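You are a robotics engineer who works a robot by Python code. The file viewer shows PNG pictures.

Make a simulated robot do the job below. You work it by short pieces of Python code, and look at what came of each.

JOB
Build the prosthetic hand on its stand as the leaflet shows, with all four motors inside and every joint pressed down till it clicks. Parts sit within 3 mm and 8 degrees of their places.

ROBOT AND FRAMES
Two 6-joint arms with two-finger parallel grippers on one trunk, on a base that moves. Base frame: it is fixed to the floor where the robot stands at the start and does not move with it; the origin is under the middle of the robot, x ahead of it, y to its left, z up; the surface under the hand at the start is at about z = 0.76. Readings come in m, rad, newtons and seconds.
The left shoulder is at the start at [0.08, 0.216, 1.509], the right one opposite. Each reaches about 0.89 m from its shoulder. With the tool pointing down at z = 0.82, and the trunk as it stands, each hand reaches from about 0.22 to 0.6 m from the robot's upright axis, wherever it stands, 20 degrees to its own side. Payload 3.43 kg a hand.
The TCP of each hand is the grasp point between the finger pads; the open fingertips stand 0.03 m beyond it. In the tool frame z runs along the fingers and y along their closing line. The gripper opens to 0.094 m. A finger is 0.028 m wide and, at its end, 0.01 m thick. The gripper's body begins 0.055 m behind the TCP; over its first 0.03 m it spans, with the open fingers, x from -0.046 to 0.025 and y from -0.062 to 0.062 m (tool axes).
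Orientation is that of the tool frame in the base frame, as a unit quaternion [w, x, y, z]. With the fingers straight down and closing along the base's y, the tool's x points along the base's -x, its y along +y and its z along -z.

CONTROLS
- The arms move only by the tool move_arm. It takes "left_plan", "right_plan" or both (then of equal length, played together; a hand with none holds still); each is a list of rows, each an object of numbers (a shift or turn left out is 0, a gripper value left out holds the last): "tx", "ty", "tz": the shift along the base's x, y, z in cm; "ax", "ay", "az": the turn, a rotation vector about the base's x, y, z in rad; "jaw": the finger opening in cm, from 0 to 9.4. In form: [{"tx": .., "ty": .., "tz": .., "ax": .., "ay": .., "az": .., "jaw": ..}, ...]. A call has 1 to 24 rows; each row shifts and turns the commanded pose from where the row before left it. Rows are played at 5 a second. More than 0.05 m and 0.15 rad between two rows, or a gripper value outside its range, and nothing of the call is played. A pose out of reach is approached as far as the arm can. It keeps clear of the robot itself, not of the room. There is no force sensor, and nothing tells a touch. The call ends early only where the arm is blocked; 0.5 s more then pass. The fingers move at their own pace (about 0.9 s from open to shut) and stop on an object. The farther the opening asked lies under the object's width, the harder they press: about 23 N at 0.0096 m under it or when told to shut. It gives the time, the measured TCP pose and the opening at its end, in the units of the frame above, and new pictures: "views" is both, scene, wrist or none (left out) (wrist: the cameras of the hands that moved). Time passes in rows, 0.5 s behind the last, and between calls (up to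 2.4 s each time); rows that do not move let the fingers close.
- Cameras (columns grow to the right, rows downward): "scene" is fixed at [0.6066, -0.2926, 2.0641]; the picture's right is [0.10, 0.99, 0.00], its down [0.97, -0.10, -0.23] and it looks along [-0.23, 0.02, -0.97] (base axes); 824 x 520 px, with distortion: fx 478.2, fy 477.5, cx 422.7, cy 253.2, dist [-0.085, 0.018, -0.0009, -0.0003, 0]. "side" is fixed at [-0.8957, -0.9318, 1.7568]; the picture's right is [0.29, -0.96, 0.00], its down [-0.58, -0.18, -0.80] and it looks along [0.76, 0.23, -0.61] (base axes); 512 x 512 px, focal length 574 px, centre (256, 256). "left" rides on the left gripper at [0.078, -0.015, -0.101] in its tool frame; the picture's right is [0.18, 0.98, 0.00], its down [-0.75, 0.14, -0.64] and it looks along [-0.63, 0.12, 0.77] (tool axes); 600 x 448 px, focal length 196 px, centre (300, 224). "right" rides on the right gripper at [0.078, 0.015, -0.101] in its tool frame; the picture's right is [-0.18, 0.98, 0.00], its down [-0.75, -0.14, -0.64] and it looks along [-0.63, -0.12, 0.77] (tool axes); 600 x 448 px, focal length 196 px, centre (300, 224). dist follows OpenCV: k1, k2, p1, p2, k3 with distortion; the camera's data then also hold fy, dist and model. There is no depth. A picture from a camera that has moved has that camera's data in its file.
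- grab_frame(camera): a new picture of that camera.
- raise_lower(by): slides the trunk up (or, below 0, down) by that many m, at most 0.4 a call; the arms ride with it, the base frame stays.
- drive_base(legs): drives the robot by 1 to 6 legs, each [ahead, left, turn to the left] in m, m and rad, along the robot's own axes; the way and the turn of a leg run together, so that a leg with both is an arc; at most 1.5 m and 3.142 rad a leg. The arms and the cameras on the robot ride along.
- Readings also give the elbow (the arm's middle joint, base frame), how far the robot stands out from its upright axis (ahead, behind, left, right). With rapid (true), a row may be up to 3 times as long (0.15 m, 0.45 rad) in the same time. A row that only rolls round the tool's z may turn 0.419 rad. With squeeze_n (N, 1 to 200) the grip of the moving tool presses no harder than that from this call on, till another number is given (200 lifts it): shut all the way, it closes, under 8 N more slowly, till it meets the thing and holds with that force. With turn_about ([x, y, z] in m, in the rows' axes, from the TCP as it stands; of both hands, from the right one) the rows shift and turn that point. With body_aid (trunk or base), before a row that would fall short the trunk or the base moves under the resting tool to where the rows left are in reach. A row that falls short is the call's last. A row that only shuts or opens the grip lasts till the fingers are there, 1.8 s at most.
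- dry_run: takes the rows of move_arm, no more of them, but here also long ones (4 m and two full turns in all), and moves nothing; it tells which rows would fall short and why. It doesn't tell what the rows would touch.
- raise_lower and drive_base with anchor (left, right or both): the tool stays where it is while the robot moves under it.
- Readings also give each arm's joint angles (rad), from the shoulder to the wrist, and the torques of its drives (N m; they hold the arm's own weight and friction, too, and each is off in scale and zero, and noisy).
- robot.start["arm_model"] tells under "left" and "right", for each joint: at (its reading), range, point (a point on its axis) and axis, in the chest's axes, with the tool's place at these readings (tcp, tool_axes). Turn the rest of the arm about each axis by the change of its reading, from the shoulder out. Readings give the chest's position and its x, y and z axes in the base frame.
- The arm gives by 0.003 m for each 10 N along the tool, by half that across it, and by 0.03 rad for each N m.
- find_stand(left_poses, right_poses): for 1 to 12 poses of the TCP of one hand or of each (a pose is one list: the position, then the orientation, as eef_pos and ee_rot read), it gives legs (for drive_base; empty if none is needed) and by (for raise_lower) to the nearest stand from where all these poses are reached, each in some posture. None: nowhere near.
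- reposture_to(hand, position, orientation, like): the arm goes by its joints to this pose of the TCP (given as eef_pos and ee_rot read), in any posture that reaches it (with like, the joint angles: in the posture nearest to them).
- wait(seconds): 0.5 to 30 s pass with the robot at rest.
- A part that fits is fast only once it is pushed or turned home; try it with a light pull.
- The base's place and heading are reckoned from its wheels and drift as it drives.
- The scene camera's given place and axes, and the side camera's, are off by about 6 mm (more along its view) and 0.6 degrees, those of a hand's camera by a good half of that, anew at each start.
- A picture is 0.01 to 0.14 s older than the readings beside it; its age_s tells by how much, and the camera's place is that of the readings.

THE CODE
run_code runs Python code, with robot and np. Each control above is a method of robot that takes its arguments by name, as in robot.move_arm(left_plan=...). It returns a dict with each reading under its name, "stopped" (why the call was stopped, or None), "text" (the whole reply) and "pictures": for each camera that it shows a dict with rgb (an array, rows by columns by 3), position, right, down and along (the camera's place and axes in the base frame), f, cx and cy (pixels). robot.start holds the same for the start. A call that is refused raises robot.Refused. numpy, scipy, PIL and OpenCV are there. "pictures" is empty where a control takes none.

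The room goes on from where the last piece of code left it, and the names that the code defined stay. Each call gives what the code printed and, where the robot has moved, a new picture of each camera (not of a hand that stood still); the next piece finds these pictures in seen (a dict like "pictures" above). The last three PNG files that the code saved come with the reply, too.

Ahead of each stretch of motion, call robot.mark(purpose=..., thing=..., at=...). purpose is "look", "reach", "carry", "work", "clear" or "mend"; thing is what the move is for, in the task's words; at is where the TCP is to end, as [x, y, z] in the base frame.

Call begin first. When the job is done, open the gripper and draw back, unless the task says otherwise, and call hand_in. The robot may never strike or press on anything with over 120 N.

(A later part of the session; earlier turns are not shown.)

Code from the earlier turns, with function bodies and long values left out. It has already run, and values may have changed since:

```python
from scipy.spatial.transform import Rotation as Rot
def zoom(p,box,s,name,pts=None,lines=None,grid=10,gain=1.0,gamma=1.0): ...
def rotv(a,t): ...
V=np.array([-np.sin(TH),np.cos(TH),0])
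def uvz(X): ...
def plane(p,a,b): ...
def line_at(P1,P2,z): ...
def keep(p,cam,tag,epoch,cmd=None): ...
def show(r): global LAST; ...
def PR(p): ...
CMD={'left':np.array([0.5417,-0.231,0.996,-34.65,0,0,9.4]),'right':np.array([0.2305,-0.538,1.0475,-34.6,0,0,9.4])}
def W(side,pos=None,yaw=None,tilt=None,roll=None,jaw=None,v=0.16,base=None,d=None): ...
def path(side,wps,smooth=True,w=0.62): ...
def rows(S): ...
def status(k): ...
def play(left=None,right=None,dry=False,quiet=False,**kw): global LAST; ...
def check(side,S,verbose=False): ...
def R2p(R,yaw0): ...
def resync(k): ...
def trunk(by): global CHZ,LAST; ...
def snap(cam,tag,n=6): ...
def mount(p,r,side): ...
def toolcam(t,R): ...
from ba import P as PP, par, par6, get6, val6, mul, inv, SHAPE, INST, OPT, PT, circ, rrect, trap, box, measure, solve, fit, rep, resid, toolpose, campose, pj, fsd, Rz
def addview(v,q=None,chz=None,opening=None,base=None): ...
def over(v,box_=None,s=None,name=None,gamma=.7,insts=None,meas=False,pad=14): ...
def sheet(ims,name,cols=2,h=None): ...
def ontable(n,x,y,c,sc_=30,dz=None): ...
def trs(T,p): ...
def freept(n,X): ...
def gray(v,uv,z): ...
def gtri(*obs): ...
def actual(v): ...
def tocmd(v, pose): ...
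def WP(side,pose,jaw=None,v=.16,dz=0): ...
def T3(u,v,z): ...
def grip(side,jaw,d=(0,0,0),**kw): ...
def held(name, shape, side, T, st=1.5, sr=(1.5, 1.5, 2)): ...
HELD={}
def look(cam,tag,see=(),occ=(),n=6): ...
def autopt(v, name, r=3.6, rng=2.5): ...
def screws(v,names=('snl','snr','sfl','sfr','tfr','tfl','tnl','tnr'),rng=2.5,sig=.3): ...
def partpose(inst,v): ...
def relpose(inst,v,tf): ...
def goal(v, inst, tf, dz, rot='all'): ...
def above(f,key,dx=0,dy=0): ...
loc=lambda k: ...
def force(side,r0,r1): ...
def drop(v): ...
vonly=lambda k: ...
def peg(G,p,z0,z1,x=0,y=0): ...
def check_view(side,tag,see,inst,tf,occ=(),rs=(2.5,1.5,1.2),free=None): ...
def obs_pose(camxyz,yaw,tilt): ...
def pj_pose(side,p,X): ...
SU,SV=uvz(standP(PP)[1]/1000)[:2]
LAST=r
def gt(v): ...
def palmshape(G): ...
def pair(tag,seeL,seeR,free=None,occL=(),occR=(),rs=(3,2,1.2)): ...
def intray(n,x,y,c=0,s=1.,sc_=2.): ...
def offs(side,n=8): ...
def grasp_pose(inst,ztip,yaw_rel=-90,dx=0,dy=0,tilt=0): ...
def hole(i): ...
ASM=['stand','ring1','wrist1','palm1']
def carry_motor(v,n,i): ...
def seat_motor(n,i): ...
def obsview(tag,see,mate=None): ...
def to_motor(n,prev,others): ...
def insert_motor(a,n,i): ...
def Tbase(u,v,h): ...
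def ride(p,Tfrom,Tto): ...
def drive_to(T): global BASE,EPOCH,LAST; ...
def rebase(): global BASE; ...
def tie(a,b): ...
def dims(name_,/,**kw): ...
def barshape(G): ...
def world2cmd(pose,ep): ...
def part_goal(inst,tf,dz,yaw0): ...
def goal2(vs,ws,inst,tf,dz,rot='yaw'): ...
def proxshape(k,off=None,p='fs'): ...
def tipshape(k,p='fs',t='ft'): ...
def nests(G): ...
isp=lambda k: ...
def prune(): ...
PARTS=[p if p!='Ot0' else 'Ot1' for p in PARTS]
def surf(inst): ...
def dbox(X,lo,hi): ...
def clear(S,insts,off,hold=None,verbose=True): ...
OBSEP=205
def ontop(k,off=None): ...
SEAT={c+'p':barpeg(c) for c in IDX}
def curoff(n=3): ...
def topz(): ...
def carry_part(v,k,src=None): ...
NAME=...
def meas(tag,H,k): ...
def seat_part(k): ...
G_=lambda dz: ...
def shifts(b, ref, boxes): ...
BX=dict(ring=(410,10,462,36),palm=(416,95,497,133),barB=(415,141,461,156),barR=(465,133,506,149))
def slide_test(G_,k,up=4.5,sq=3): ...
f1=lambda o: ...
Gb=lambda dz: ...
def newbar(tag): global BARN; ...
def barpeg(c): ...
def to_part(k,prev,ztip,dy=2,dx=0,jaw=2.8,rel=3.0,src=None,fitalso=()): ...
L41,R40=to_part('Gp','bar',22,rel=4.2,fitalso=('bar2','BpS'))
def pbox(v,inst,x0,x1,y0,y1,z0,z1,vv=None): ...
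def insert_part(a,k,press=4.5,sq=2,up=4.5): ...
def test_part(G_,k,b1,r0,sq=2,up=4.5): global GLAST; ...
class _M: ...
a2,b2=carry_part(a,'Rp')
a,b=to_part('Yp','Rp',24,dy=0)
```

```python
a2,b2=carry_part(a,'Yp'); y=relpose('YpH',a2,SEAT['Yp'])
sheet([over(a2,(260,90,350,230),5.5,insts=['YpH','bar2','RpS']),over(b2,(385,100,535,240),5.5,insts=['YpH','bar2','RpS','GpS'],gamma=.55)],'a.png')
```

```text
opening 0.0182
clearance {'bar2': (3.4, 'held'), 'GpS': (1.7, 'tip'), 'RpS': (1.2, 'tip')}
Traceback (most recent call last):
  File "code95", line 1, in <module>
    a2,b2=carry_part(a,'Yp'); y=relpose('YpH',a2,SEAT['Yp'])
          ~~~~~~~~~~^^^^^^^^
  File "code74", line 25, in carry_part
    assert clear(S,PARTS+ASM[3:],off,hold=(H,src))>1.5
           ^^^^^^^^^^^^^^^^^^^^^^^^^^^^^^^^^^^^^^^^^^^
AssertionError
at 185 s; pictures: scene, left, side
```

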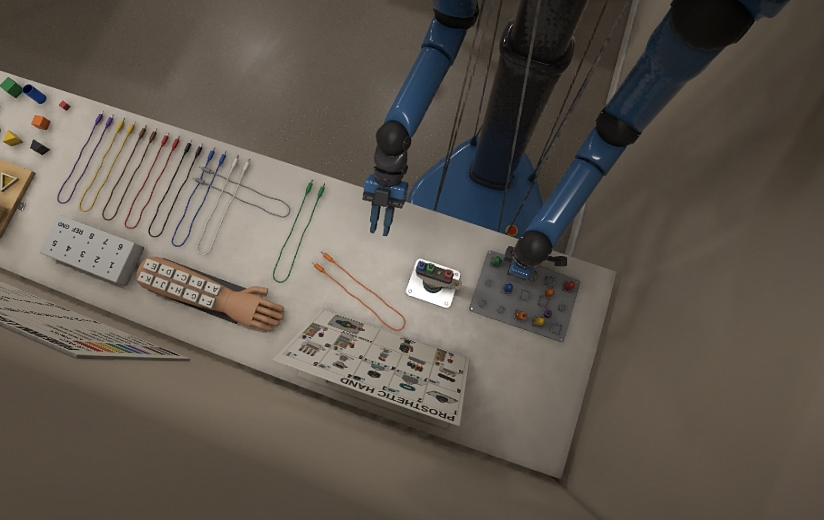

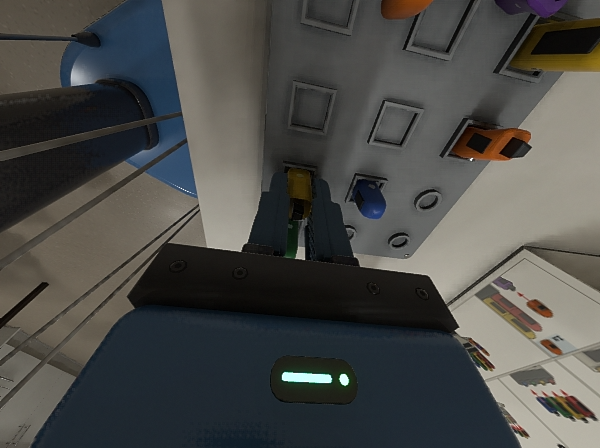

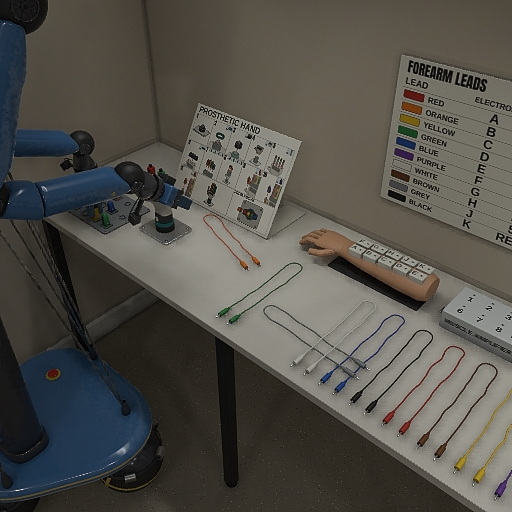

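```python
def take(v,k,src=None):
    src=src or k+'0'; T=mul(inv(toolpose(PP,v)),INST[src][1](PP)); H=k+'H'
    grip('left',0,quiet=True); print('opening',LAST['left_opening']); assert .014<LAST['left_opening']<.021
    a=Rot.from_matrix(T[0]@np.array([[0,1,0],[1,0,0],[0,0,-1.]]).T).as_rotvec()   # the pads square the part up
    T=(rotv([0,1,0],a[1])@np.array([[0,1,0],[1,0,0],[0,0,-1.]]),T[1]*[1,0,1])
    held(H,k,'left',T,st=(.6,.4,.6),sr=(.6,.8,1.)); PARTS.remove(src)
def bring(k,src=None,hov=11.5,dry=False):
    src=src or k+'0'; H=k+'H'; T=HELD[H](PP); off=curoff()
    hv=part_goal(H,SEAT[k],hov,-114)+off; zt=max(hv[2]+.008,(topz()+9+T[1][2])/1000)
    p0=uvz(CMD['left'][:3]); hu=uvz(hv[:3]); vv=min(SV+.10,p0[1]-.01)
    S=path('left',[W('left',d=[0,0,.07],v=.13),W('left',T3(SU+(p0[0]-SU)*.35,vv,zt-.004),v=.2),W('left',T3(hu[0],max(hu[1],SV)+.035,zt+.003),hv[3],hv[4],hv[5],v=.16),WP('left',hv,v=.12,dz=zt-hv[2]),WP('left',hv,v=.04)])
    c=clear(S,PARTS+ASM[3:],off,hold=(H,src))
    if dry: play(left=S,dry=True); return S
    assert c>1.5
    robot.mark(purpose='carry',thing=NAME[k],at=list(hv[:3]-[0,0,hov/1000]))
    play(left=S,quiet=True)
    a,b=pair(k+' over peg',[H]+ASM,[H]+ASM,free=lambda q:loc(q) or q in('ep%d.%s'%(OBSEP,c) for c in 'xyzabc')); rep(H)
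    return a,b
a2,b2=bring('Yp',hov=20.5); y=relpose('YpH',a2,SEAT['Yp'])
sheet([over(a2,(260,90,350,230),5.5,insts=['YpH','bar2','RpS']),over(b2,(385,110,535,250),5.5,insts=['YpH','bar2','RpS','GpS'],gamma=.55)],'a.png')
```

```text
clearance {'bar2': (12.4, 'held'), 'GpS': (4.3, 'tip'), 'RpS': (4.7, 'held')}
129 left Yp over peg [ 0.04  0.19 -0.06 -0.18  0.05  0.14] YpH 0.44/65 stand 0.32/44 ring1 0.28/27 wrist1 0.41/30 palm1 0.28/63 bar2 0.38/61 BpS 0.41/28 GpS 0.29/16 RpS 0.33/83 pts 0.34
130 right Yp over peg [ 0.03 -0.02 -0.03 -0.01 -0.01  0.02] YpH 0.39/20 stand 0.31/105 ring1 0.17/77 wrist1 0.34/74 palm1 0.24/142 bar2 0.36/111 BpS 0.30/80 GpS 0.28/37 RpS 0.30/19 pts 0.87
YpH .x=0.07(0.33) .y=-0.05(0.28) .z=-0.50(0.29) .a=0.62(0.40) .b=-0.14(0.34) .c=0.57(0.82)
rel YpH pos [-0.65  1.1  20.75] rot [ 0.37 -0.04  0.87] sd [0.28 0.33 0.23 0.4  0.34 0.83]
at 189 s; pictures: scene, left, side, a.png
```

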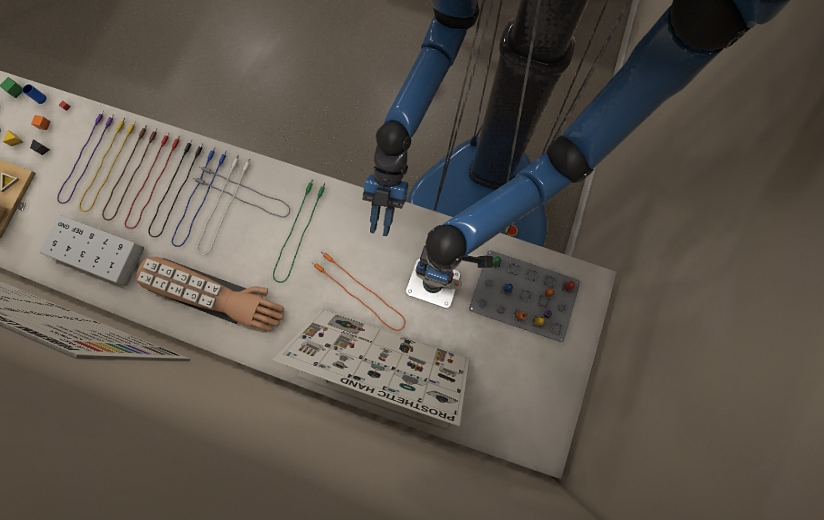

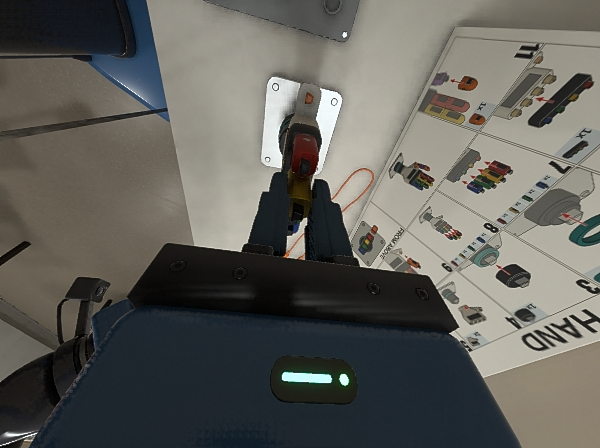

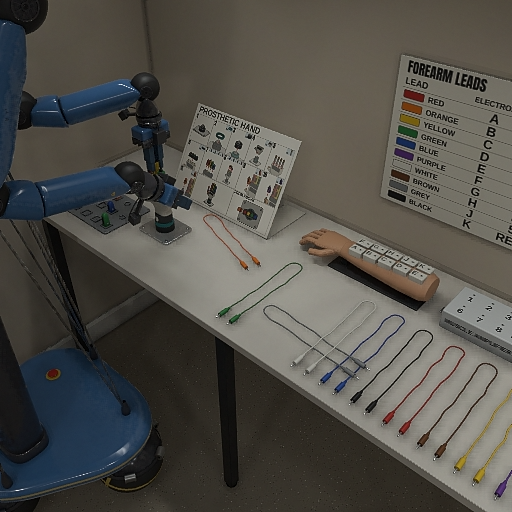

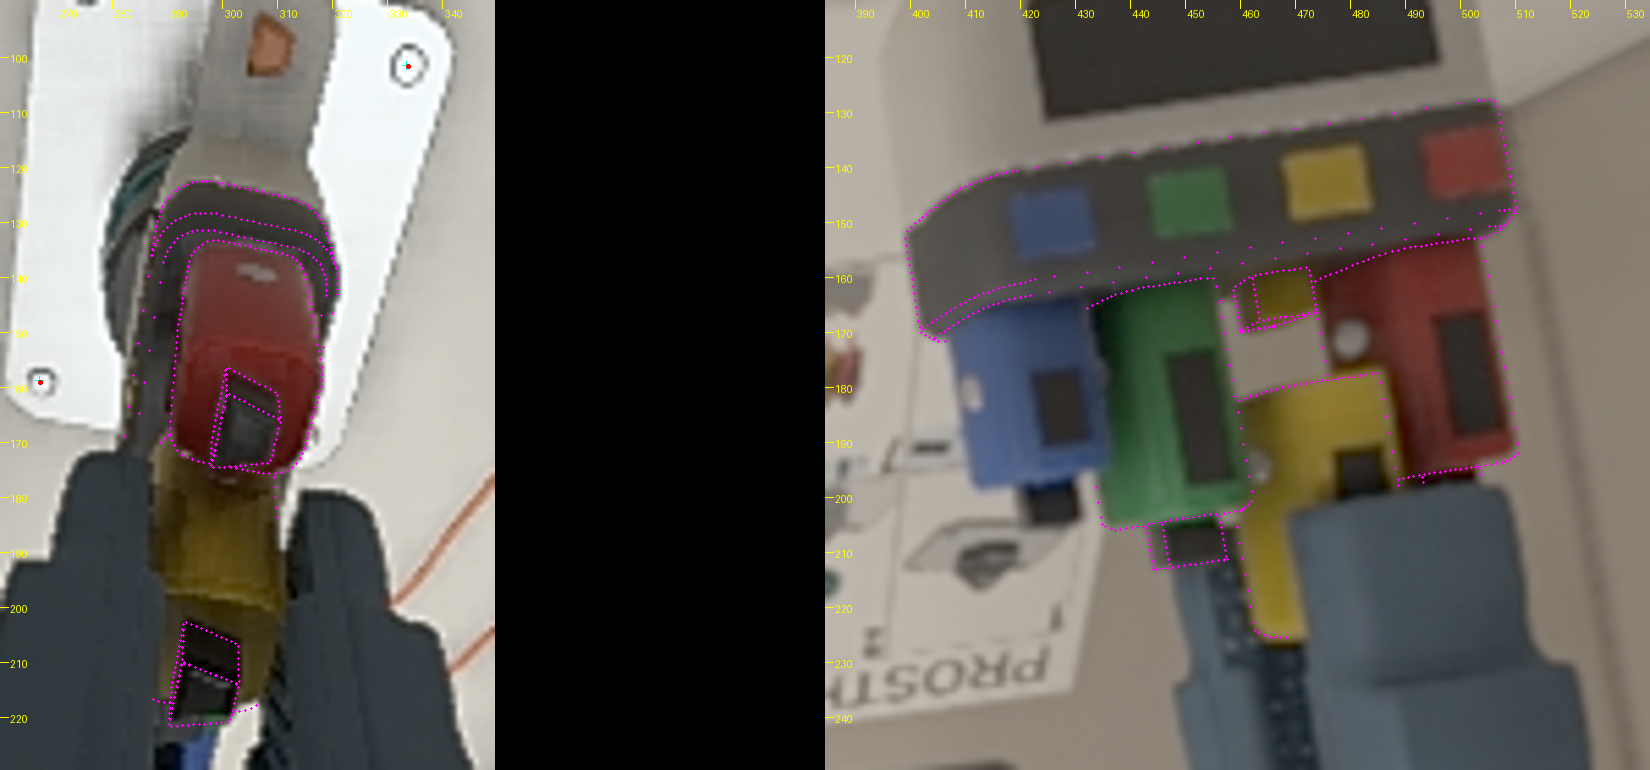

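```python
def insert_part(a,k,press=4.5,sq=2,up=4.5):
    H=k+'H'; y=relpose(H,a,SEAT[k]); assert np.hypot(*y[:2])<2.6 and abs(y[3:]).max()<4 and 9<y[2]<25
    G_=lambda dz:goal(a,H,SEAT[k],dz,None); r0=LAST; gs={z:G_(z) for z in (0,1)}; G_=lambda dz:gs[0]+(gs[1]-gs[0])*dz
    robot.mark(purpose='work',thing=NAME[k]+': press onto its peg',at=list(G_(0)[:3]))
    play(left=path('left',[WP('left',G_(y[2]-2),v=.01),WP('left',G_(9),v=.022),WP('left',G_(4.5),v=.014)]),quiet=True); F=force('left',r0,LAST); assert F[2]>-5.5
    play(left=path('left',[WP('left',G_(-press),v=.016)]),quiet=True); F=force('left',r0,LAST)
    global GLAST; GLAST=(G_,r0)
    y,a1,b1=meas('pressed',H,k); assert y[2]<1.8
    return test_part(G_,k,b1,r0,sq,up)
ok=insert_part(a2,'Yp',press=4.5,sq=2)
```

```text
rel YpH pos [-0.65  1.1  20.75] rot [ 0.37 -0.04  0.87] sd [0.28 0.33 0.23 0.4  0.34 0.83]
force by hand N [ 0.2 -0.1  0. ] fk-cmd mm [-0.2  1.4 -2.5] dtq [ 0.02  0.58 -0.24 -0.04  0.01  0.  ]
force by hand N [ 0.3 -2.2 -9. ] fk-cmd mm [ 0.4 -0.3  2.1] dtq [-0.59 -3.34 -2.33  0.15  0.43  0.04]
131 left pressed [-0.78  0.27 -0.   -0.12  0.08  0.04] YpH 0.45/57 stand 0.31/47 ring1 0.28/30 wrist1 0.36/30 palm1 0.26/77 bar2 0.32/64 BpS 0.34/22 GpS 0.46/56 RpS 0.42/96 pts 0.52
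132 right pressed [-0.32  0.54  0.88 -0.07 -0.08  0.1 ] YpH 0.34/7 stand 0.29/103 ring1 0.21/76 wrist1 0.34/77 palm1 0.24/144 bar2 0.24/78 BpS 0.35/79 GpS 0.27/30 RpS 0.28/7 pts 1.08
rel YpH pos [ 0.35 -0.62 -0.14] rot [ 0.52 -0.14  0.8 ] sd [0.05 0.08 0.17 0.05 0.04 0.07]
opening 0.019
force by hand N [ 1.2 -1.4  2.4] fk-cmd mm [-0.6 -0.5 -3.4] dtq [ 0.43  1.84  1.3  -0.02  0.4  -0.06]
==> vs pressed {'palm': (0.8, -0.2), 'bar': (1.0, -0.2), 'part': (1.0, 0.0)} vs rest {'palm': (-0.2, -0.2), 'bar': (-0.2, -0.2), 'ring': (-0.2, -0.4)}
FAST
at 193 s; pictures: scene, left, side, a.png
```

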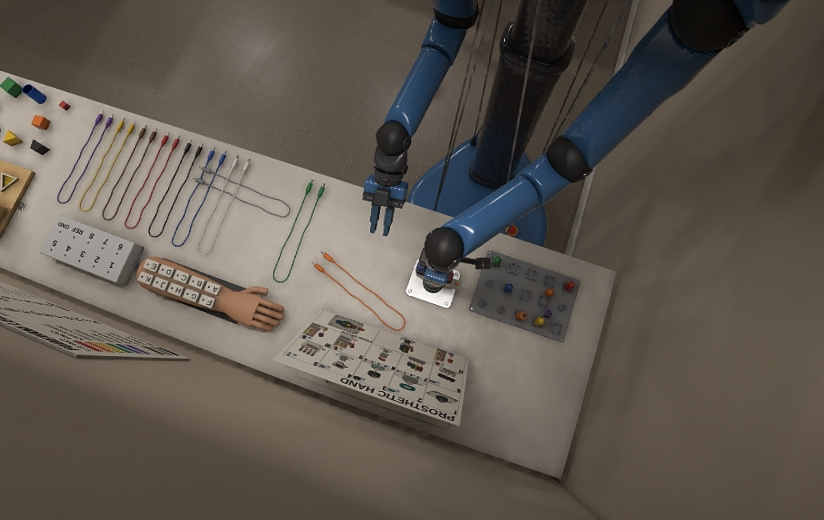

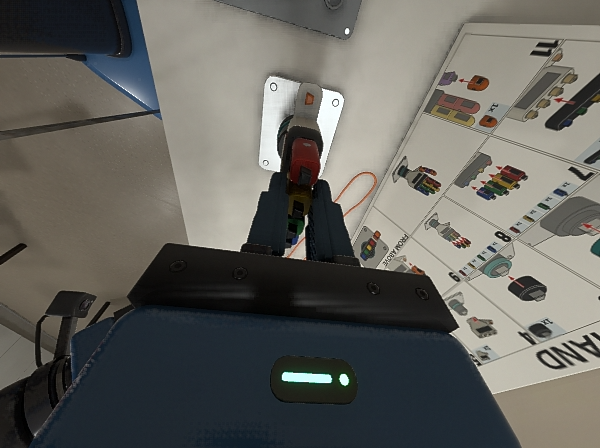

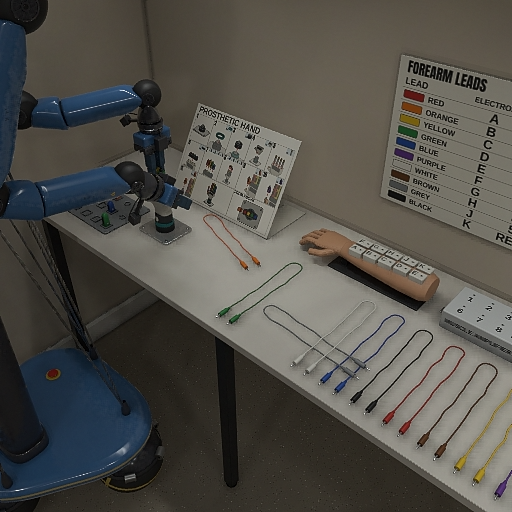

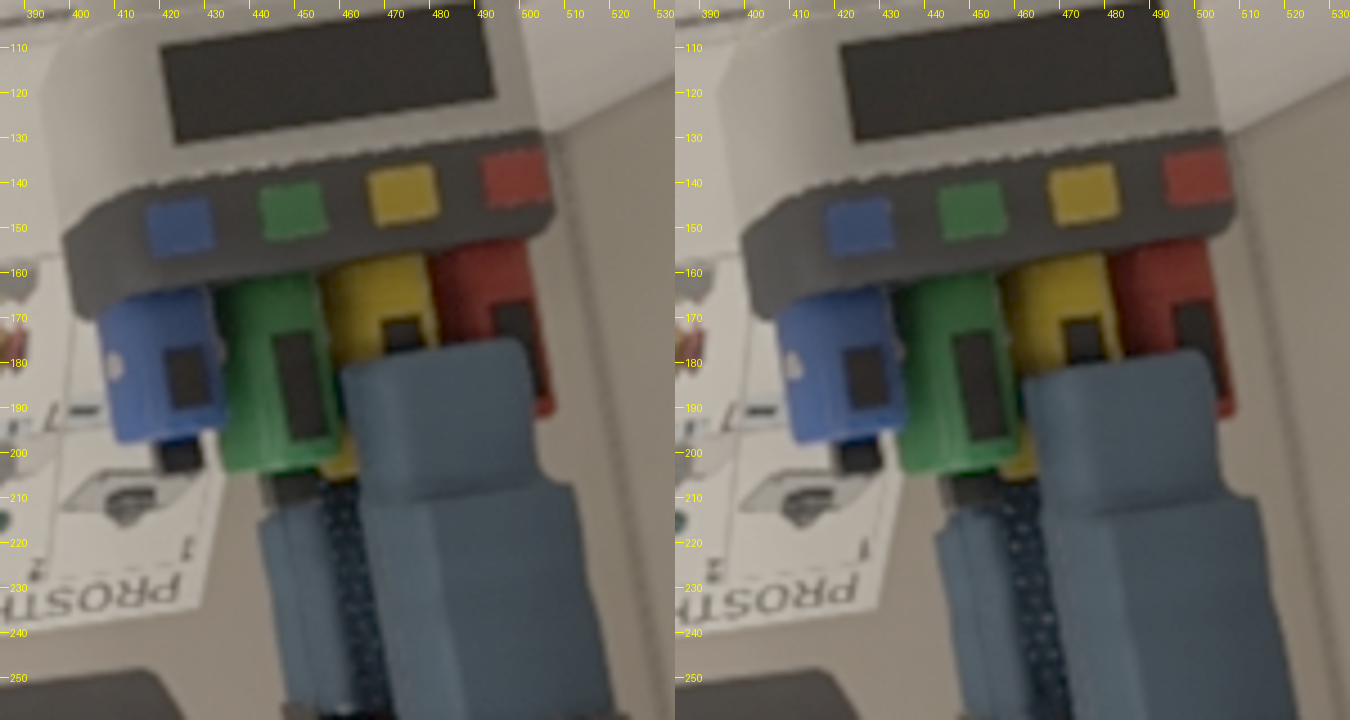

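```python
def topv(v0): 
    X=np.concatenate([surf(i) for i in ASM[3:]]); return X[(X@V)/1000>v0,2].max()
def to_part(k,prev,ztip,dy=2,dx=0,jaw=2.8,rel=3.0,src=None,fitalso=(),zt=None,dry=False):
    src=src or k+'0'; off=curoff()
    g=grasp_pose(src,ztip,dy=dy,dx=dx)+off; gu=uvz(g[:3]); zt=zt or max(CMD['left'][2]+.015,(topv(uvz(CMD['left'][:3])[1]-.012)+38)/1000)
    c=CMD['left'].copy(); CMD['left'][6]=rel
    S=path('left',[W('left',CMD['left'][:3]*[1,1,0]+[0,0,zt+.006],v=.1),W('left',T3(SU+(gu[0]-SU)*.3,SV+.11,zt-.002),g[3],g[4],g[5],v=.2),WP('left',g,jaw,.2,dz=.06),WP('left',g,jaw,.07)]); CMD['left']=c
    cl=clear(S,PARTS+ASM[3:],off)
    if dry: play(left=S,dry=True); return S
    assert cl>1.5
    robot.mark(purpose='clear',thing=NAME[prev],at=list(CMD['left'][:2])+[zt])
    grip('left',rel,quiet=True,squeeze_n=200)
    robot.mark(purpose='reach',thing=NAME[k],at=list(g[:3]))
    play(left=S,quiet=True)
    a=look('left','at '+k,list(PARTS)); screws(a); b=obsview('after '+prev,list(ASM))
    fit([a,b],free=lambda q:q[0]=='v' or q.split('.')[0] in (prev+'S',)+tuple(fitalso),rs=(3,2,1.2)); resid([a,b]); rep(prev+'S',*fitalso)
    print('in tool',mul(inv(toolpose(PP,a)),INST[src][1](PP))[1],'err',((np.array(LAST['left_eef_pos'])-CMD['left'][:3])*1000).round(1))
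    print(f1(shifts(b,R40,dict(palm=(416,100,470,133),bar=(415,141,461,157),barR=(466,135,505,150),ring=BX['ring']))))
    sheet([over(a,(260,130,350,250),6,insts=[src]),zoom(b,(385,90,555,270),4.,None,gamma=.55)],'a.png'); return a,b
def bring(k,src=None,hov=11.5,dry=False):
    src=src or k+'0'; H=k+'H'; T=HELD[H](PP); off=curoff()
    hv=part_goal(H,SEAT[k],hov,-114)+off; p0=uvz(CMD['left'][:3]); hu=uvz(hv[:3]); vv=min(SV+.10,p0[1]-.01)
    zt=max(hv[2]+.004,(topv(hu[1]-.011)+8+T[1][2])/1000)
    S=path('left',[W('left',d=[0,0,.07],v=.13),W('left',T3(SU+(p0[0]-SU)*.35,vv,zt-.004),v=.2),W('left',T3(hu[0],max(hu[1],SV)+.035,zt+.003),hv[3],hv[4],hv[5],v=.16),WP('left',hv,v=.1,dz=zt-hv[2]),WP('left',hv,v=.03)])
    c=clear(S,PARTS+ASM[3:],off,hold=(H,src))
    if dry: play(left=S,dry=True); return S
    assert c>1.5
    robot.mark(purpose='carry',thing=NAME[k],at=list(hv[:3]-[0,0,hov/1000]))
    play(left=S,quiet=True)
    a,b=pair(k+' over peg',[H]+ASM,[H]+ASM,free=lambda q:loc(q) or q in('ep%d.%s'%(OBSEP,c) for c in 'xyzabc')); rep(H)
    relpose(H,a,SEAT[k]); sheet([over(a,(260,90,350,230),5.5,insts=[H]+ASM[4:]),over(b,(385,140,555,290),5.,insts=[H]+ASM[4:],gamma=.55)],'a.png')
    return a,b
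a,b=to_part('Bt','Yp',18,dy=0,fitalso=('Bt0',))
```

```text
clearance {'Bt0': (5.2, 'tip'), 'GpS': (6.2, 'tip'), 'RpS': (6.5, 'tip'), 'YpS': (5.5, 'tip')}
135 left at Bt [ 0.19  0.21 -0.26  0.03 -0.   -0.02] Bt0 0.57/17 Gt0 0.64/0 Yt0 0.32/79 Ob0 0.29/129
136 right after Yp [-0.05 -0.04 -0.03 -0.01 -0.02  0.02] stand 0.32/105 ring1 0.19/75 wrist1 0.36/77 palm1 0.22/141 bar2 0.27/75 BpS 0.29/79 GpS 0.24/48 RpS 0.27/43 YpS 0.28/58
YpS .x=-0.19(0.32) .y=0.10(0.30) .z=0.54(0.14) .a=0.16(0.33) .b=0.11(0.35) .c=0.08(1.41)
Bt0 .x=-0.80(0.24) .y=-52.35(0.34) .c=0.08(0.97)
in tool [-1.44   -0.6216 48.0482] err [ 3.4  2.7 -2.1]
{'palm': (0.0, 0.0), 'bar': (0.0, 0.0), 'barR': (0.0, 0.0), 'ring': (0.0, 0.0)}
at 197 s; pictures: scene, left, side, a.png
```

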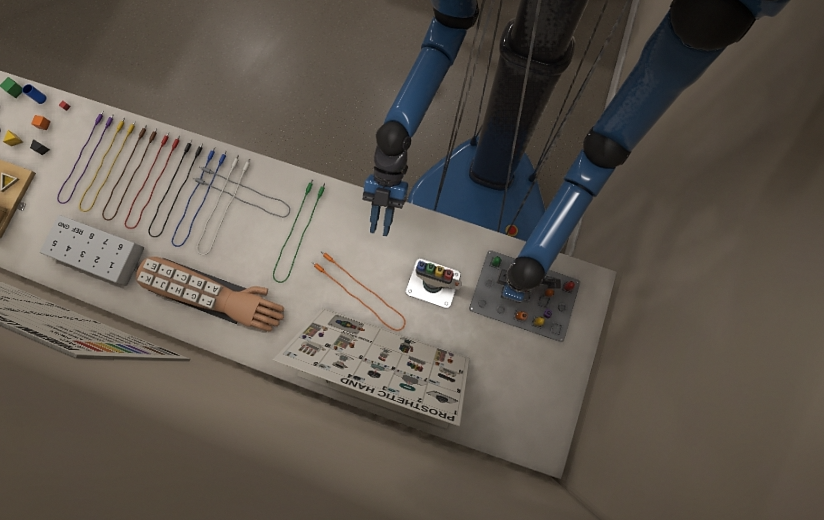

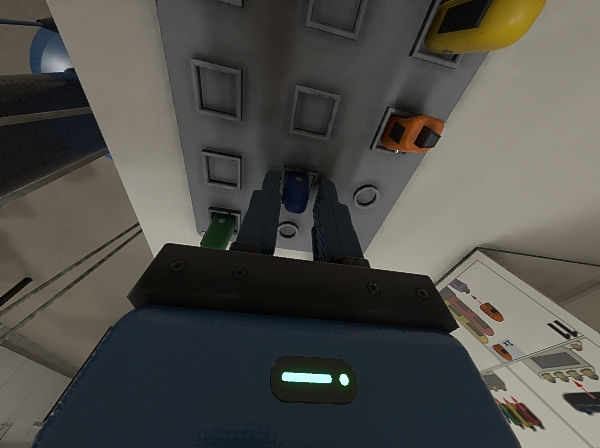

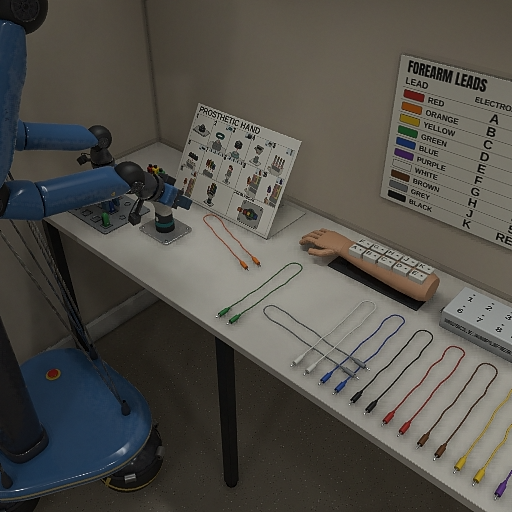

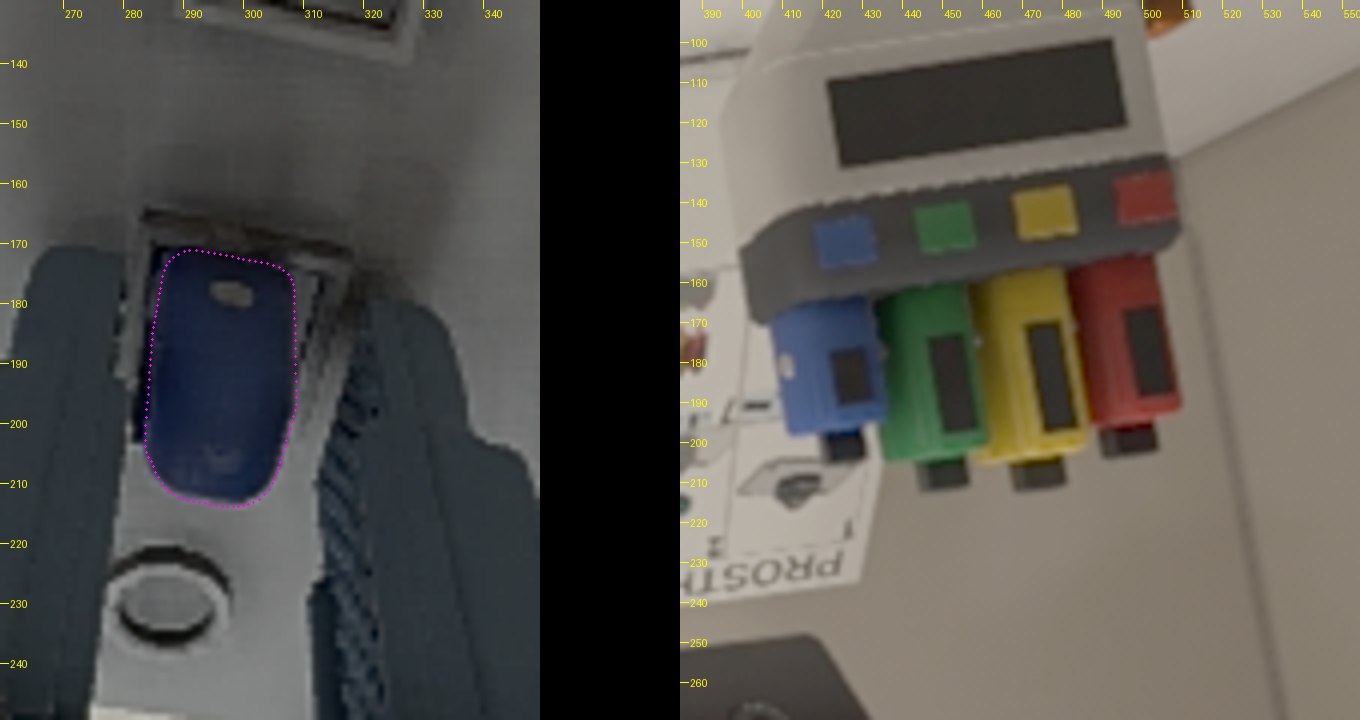

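```python
take(a,'Bt'); a2,b2=bring('Bt')
```

```text
opening 0.0171
clearance {'BpS': (3.4, 'held'), 'GpS': (5.5, 'held'), 'RpS': (11.3, 'held'), 'YpS': (6.6, 'held')}
137 left Bt over peg [ 0.06  0.39 -0.04 -0.19  0.09  0.01] BtH 0.32/10 stand 0.22/26 ring1 0.41/29 wrist1 0.35/23 palm1 0.24/68 bar2 0.25/103 BpS 0.34/10 GpS 0.36/57 RpS 0.36/133 YpS 0.37/119 pts 0.48
138 right Bt over peg [ 0.04 -0.01 -0.03 -0.01 -0.02  0.02] BtH 0.40/21 stand 0.29/104 ring1 0.17/80 wrist1 0.36/68 palm1 0.22/142 bar2 0.25/72 BpS 0.36/75 GpS 0.26/38 RpS 0.26/40 YpS 0.31/53 pts 0.90
BtH .x=0.68(0.24) .y=-0.12(0.24) .z=-0.11(0.29) .a=-0.47(0.50) .b=0.20(0.66) .c=0.04(0.98)
rel BtH pos [-0.46 -0.34 11.85] rot [-0.37  0.15 -0.  ] sd [0.25 0.24 0.26 0.5  0.66 0.98]
at 201 s; pictures: scene, left, side, a.png
```

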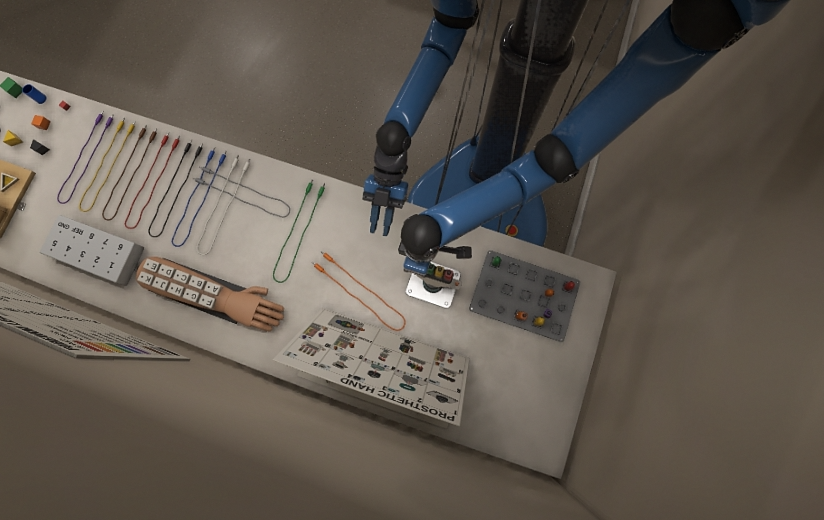

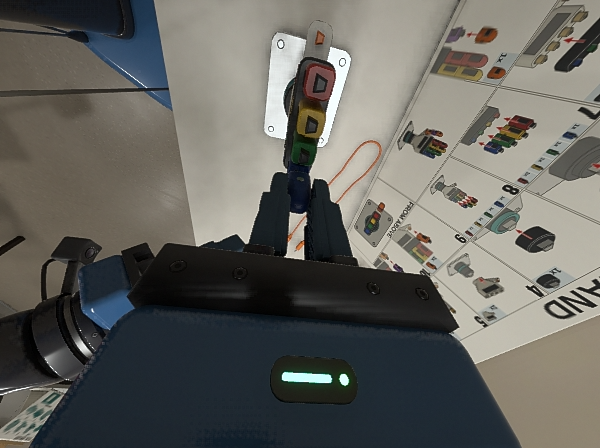

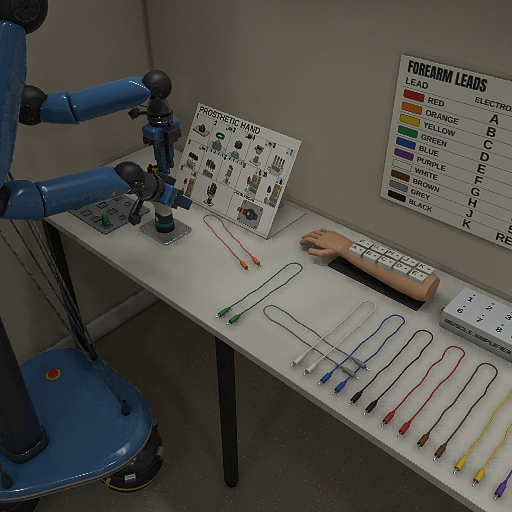

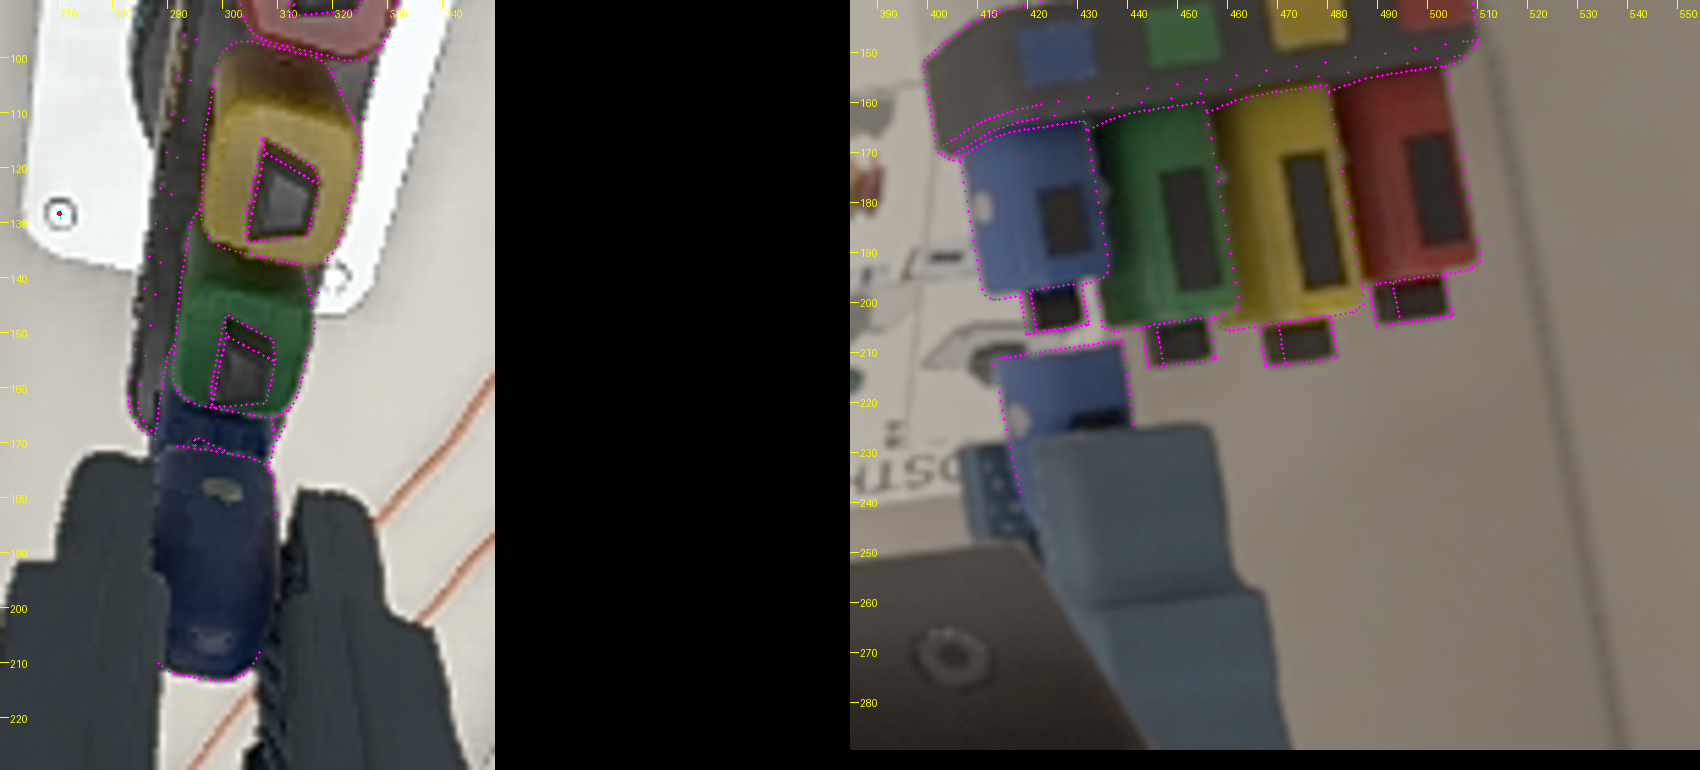

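```python
ok=insert_part(a2,'Bt',press=5,sq=2)
```

```text
rel BtH pos [-0.46 -0.34 11.85] rot [-0.37  0.15 -0.  ] sd [0.25 0.24 0.26 0.5  0.66 0.98]
force by hand N [ 0.9  1.6 -3.6] fk-cmd mm [-0.6 -0.5 -0.5] dtq [ 0.65 -2.33 -1.3  -0.33 -0.2   0.01]
force by hand N [ 2.1  0.2 -8.9] fk-cmd mm [-0.5 -1.8  1.7] dtq [ 0.28 -4.29 -2.49 -0.5   0.18  0.04]
139 left pressed [-0.55  1.16 -0.06 -0.21 -0.02  0.06] BtH 0.36/11 stand 0.27/26 ring1 0.46/27 wrist1 0.33/26 palm1 0.33/69 bar2 0.30/96 BpS 0.49/2 GpS 0.38/60 RpS 0.40/147 YpS 0.41/131 pts 0.43
140 right pressed [-0.41  0.32  0.29 -0.1  -0.04  0.09] BtH 0.40/8 stand 0.29/106 ring1 0.18/78 wrist1 0.35/70 palm1 0.23/145 bar2 0.22/75 BpS 0.40/18 GpS 0.28/21 RpS 0.26/41 YpS 0.30/50 pts 0.93
rel BtH pos [-0.24 -0.36 -1.26] rot [-0.58  0.02 -0.11] sd [0.07 0.04 0.23 0.04 0.03 0.06]
opening 0.018
force by hand N [-0.  -0.3  3. ] fk-cmd mm [-0.3  0.4 -2.7] dtq [ 0.22  1.74  0.9   0.08  0.05 -0.03]
==> vs pressed {'palm': (0.6, -0.4), 'bar': (0.8, -0.2), 'part': (1.0, 0.2)} vs rest {'palm': (0.0, -0.2), 'bar': (0.2, -0.2), 'ring': (0.0, -0.6)}
FAST
at 205 s; pictures: scene, left, side, a.png
```

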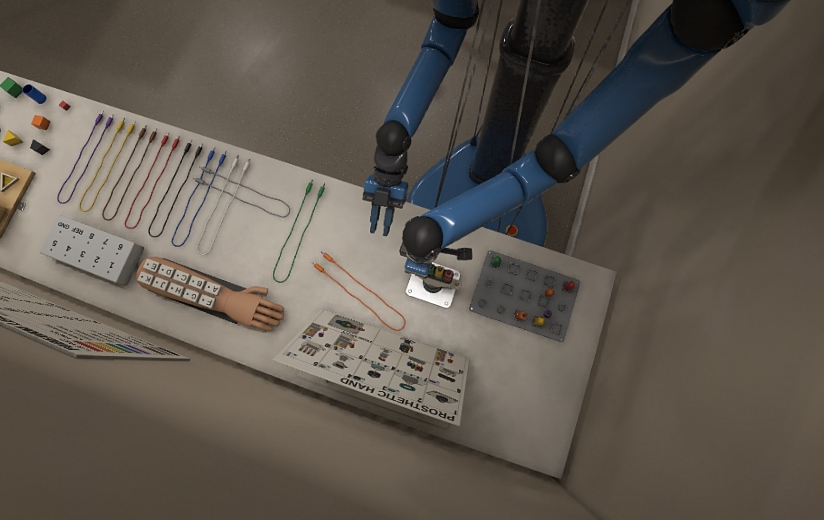

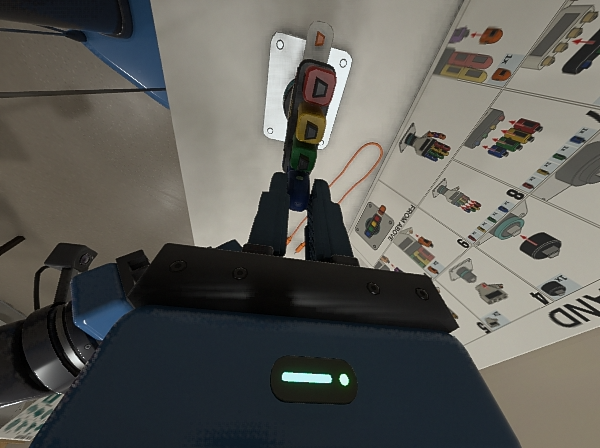

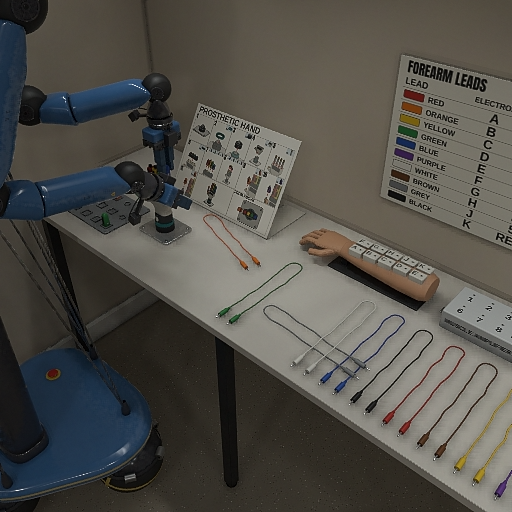

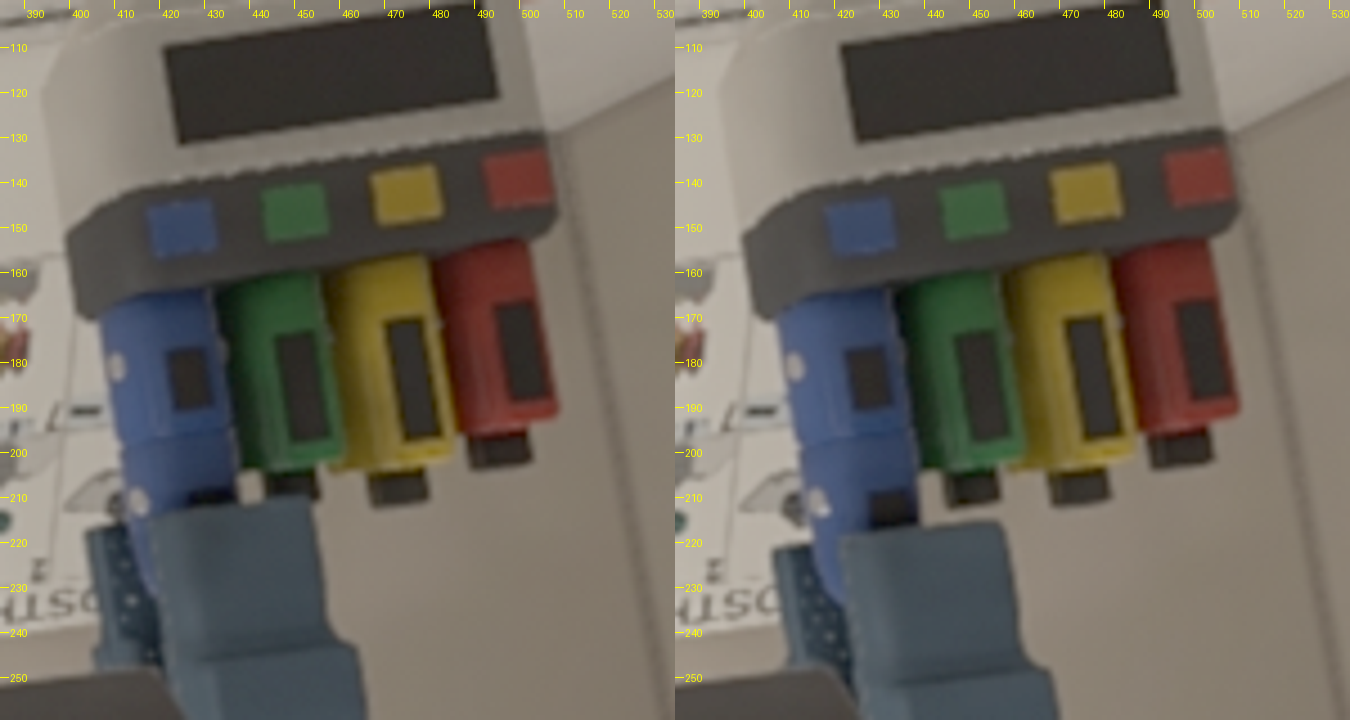

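```python
a,b=to_part('Gt','Bt',20,dy=3,fitalso=('Gt0',))
```

```text
clearance {'Gt0': (5.2, 'tip'), 'GpS': (13.4, 'tip'), 'BtS': (6.0, 'tip')}
143 left at Gt [-0.32  0.12  0.15 -0.07  0.03  0.03] Gt0 0.37/13 Ob0 0.42/26 pts 0.91
144 right after Bt [-0.03 -0.02  0.03 -0.01 -0.02  0.04] stand 0.31/105 ring1 0.18/71 wrist1 0.35/77 palm1 0.23/141 bar2 0.24/75 BpS 0.44/24 GpS 0.24/41 RpS 0.25/43 YpS 0.28/57 BtS 0.23/39
BtS .x=-0.02(0.35) .y=0.05(0.25) .z=0.21(0.22) .a=0.07(0.36) .b=0.05(0.39) .c=0.26(1.46)
Gt0 .x=-60.37(0.31) .y=-105.56(0.38) .c=0.11(0.97)
in tool [-2.0043  0.0286 49.5452] err [ 1.5  1.9 -1.2]
{'palm': (0.0, 0.0), 'bar': (0.0, 0.2), 'barR': (0.0, 0.0), 'ring': (0.0, 0.0)}
at 209 s; pictures: scene, left, side, a.png
```

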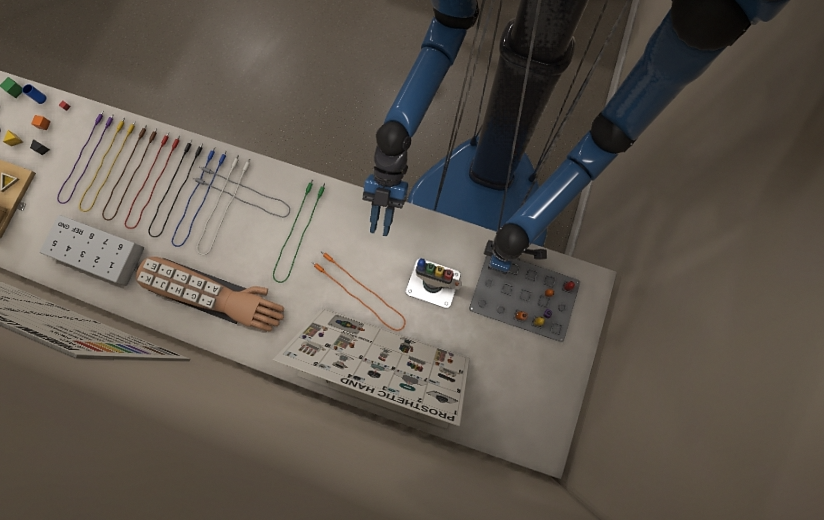

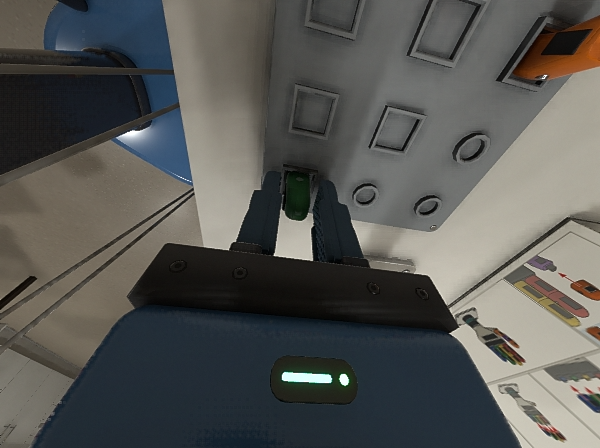

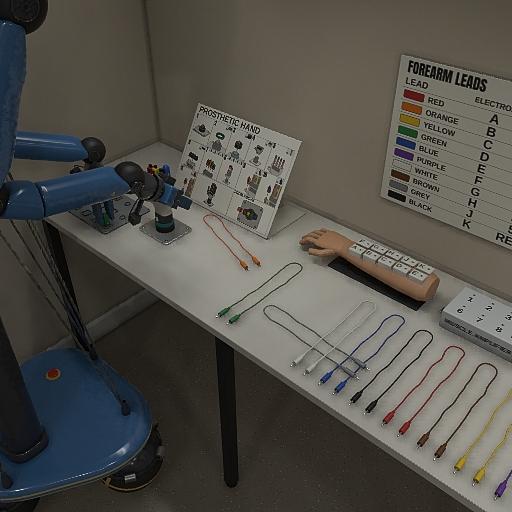

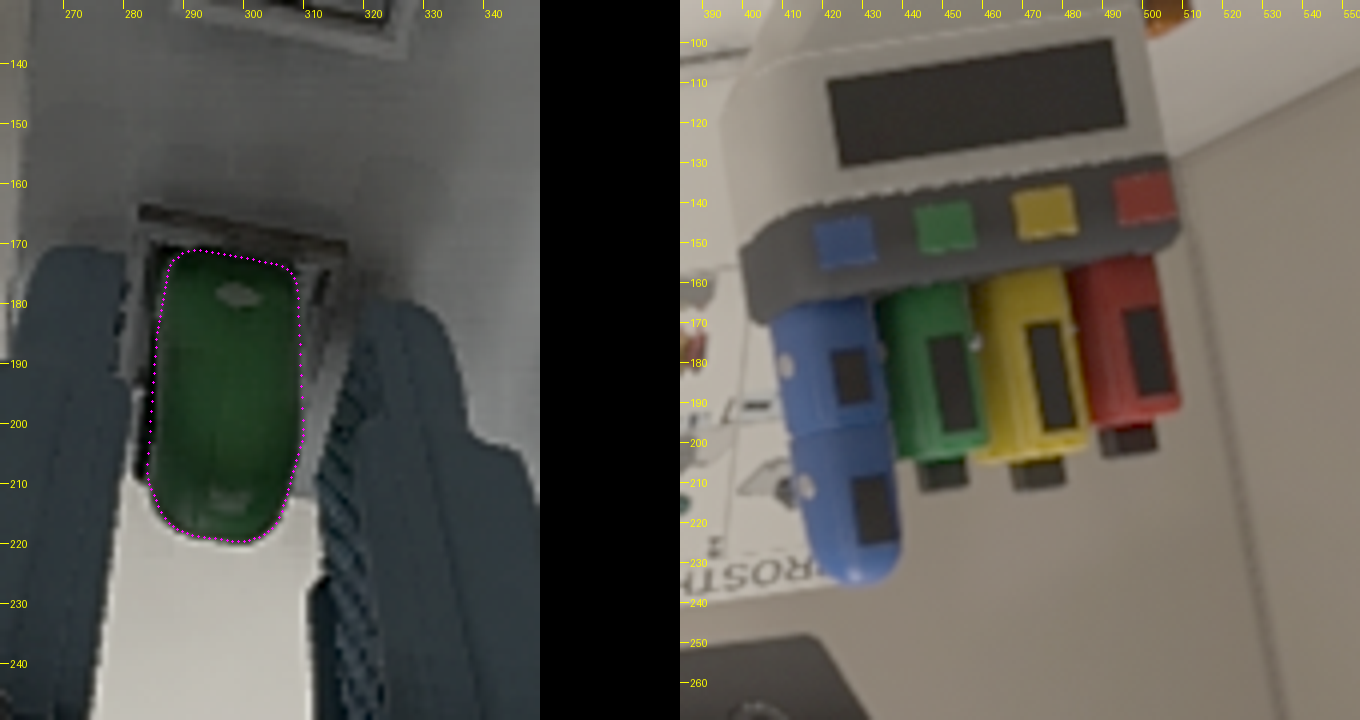

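```python
take(a,'Gt'); a2,b2=bring('Gt')
```

```text
opening 0.0172
clearance {'GpS': (3.4, 'held'), 'RpS': (11.4, 'held'), 'YpS': (5.0, 'held'), 'BtS': (4.8, 'held')}
145 left Gt over peg [ 0.01  0.17  0.36 -0.24  0.03 -0.01] GtH 0.27/7 stand 0.30/32 ring1 0.43/23 wrist1 0.34/26 palm1 0.27/61 bar2 0.26/76 GpS 0.42/13 RpS 0.30/104 YpS 0.31/98 pts 0.43
146 right Gt over peg [ 0.03 -0.01 -0.03 -0.01 -0.01  0.02] GtH 0.27/10 stand 0.28/104 ring1 0.18/77 wrist1 0.34/74 palm1 0.23/141 bar2 0.25/74 BpS 0.43/23 GpS 0.29/36 RpS 0.28/40 YpS 0.32/52 BtS 0.28/34 pts 0.92
GtH .x=-0.07(0.33) .y=-0.03(0.28) .z=-0.89(0.35) .a=0.00(0.53) .b=-0.23(0.54) .c=0.01(0.99)
rel GtH pos [-1.27  0.05 13.23] rot [ 0.12 -0.22 -0.25] sd [0.28 0.31 0.29 0.54 0.54 0.99]
at 213 s; pictures: scene, left, side, a.png
```

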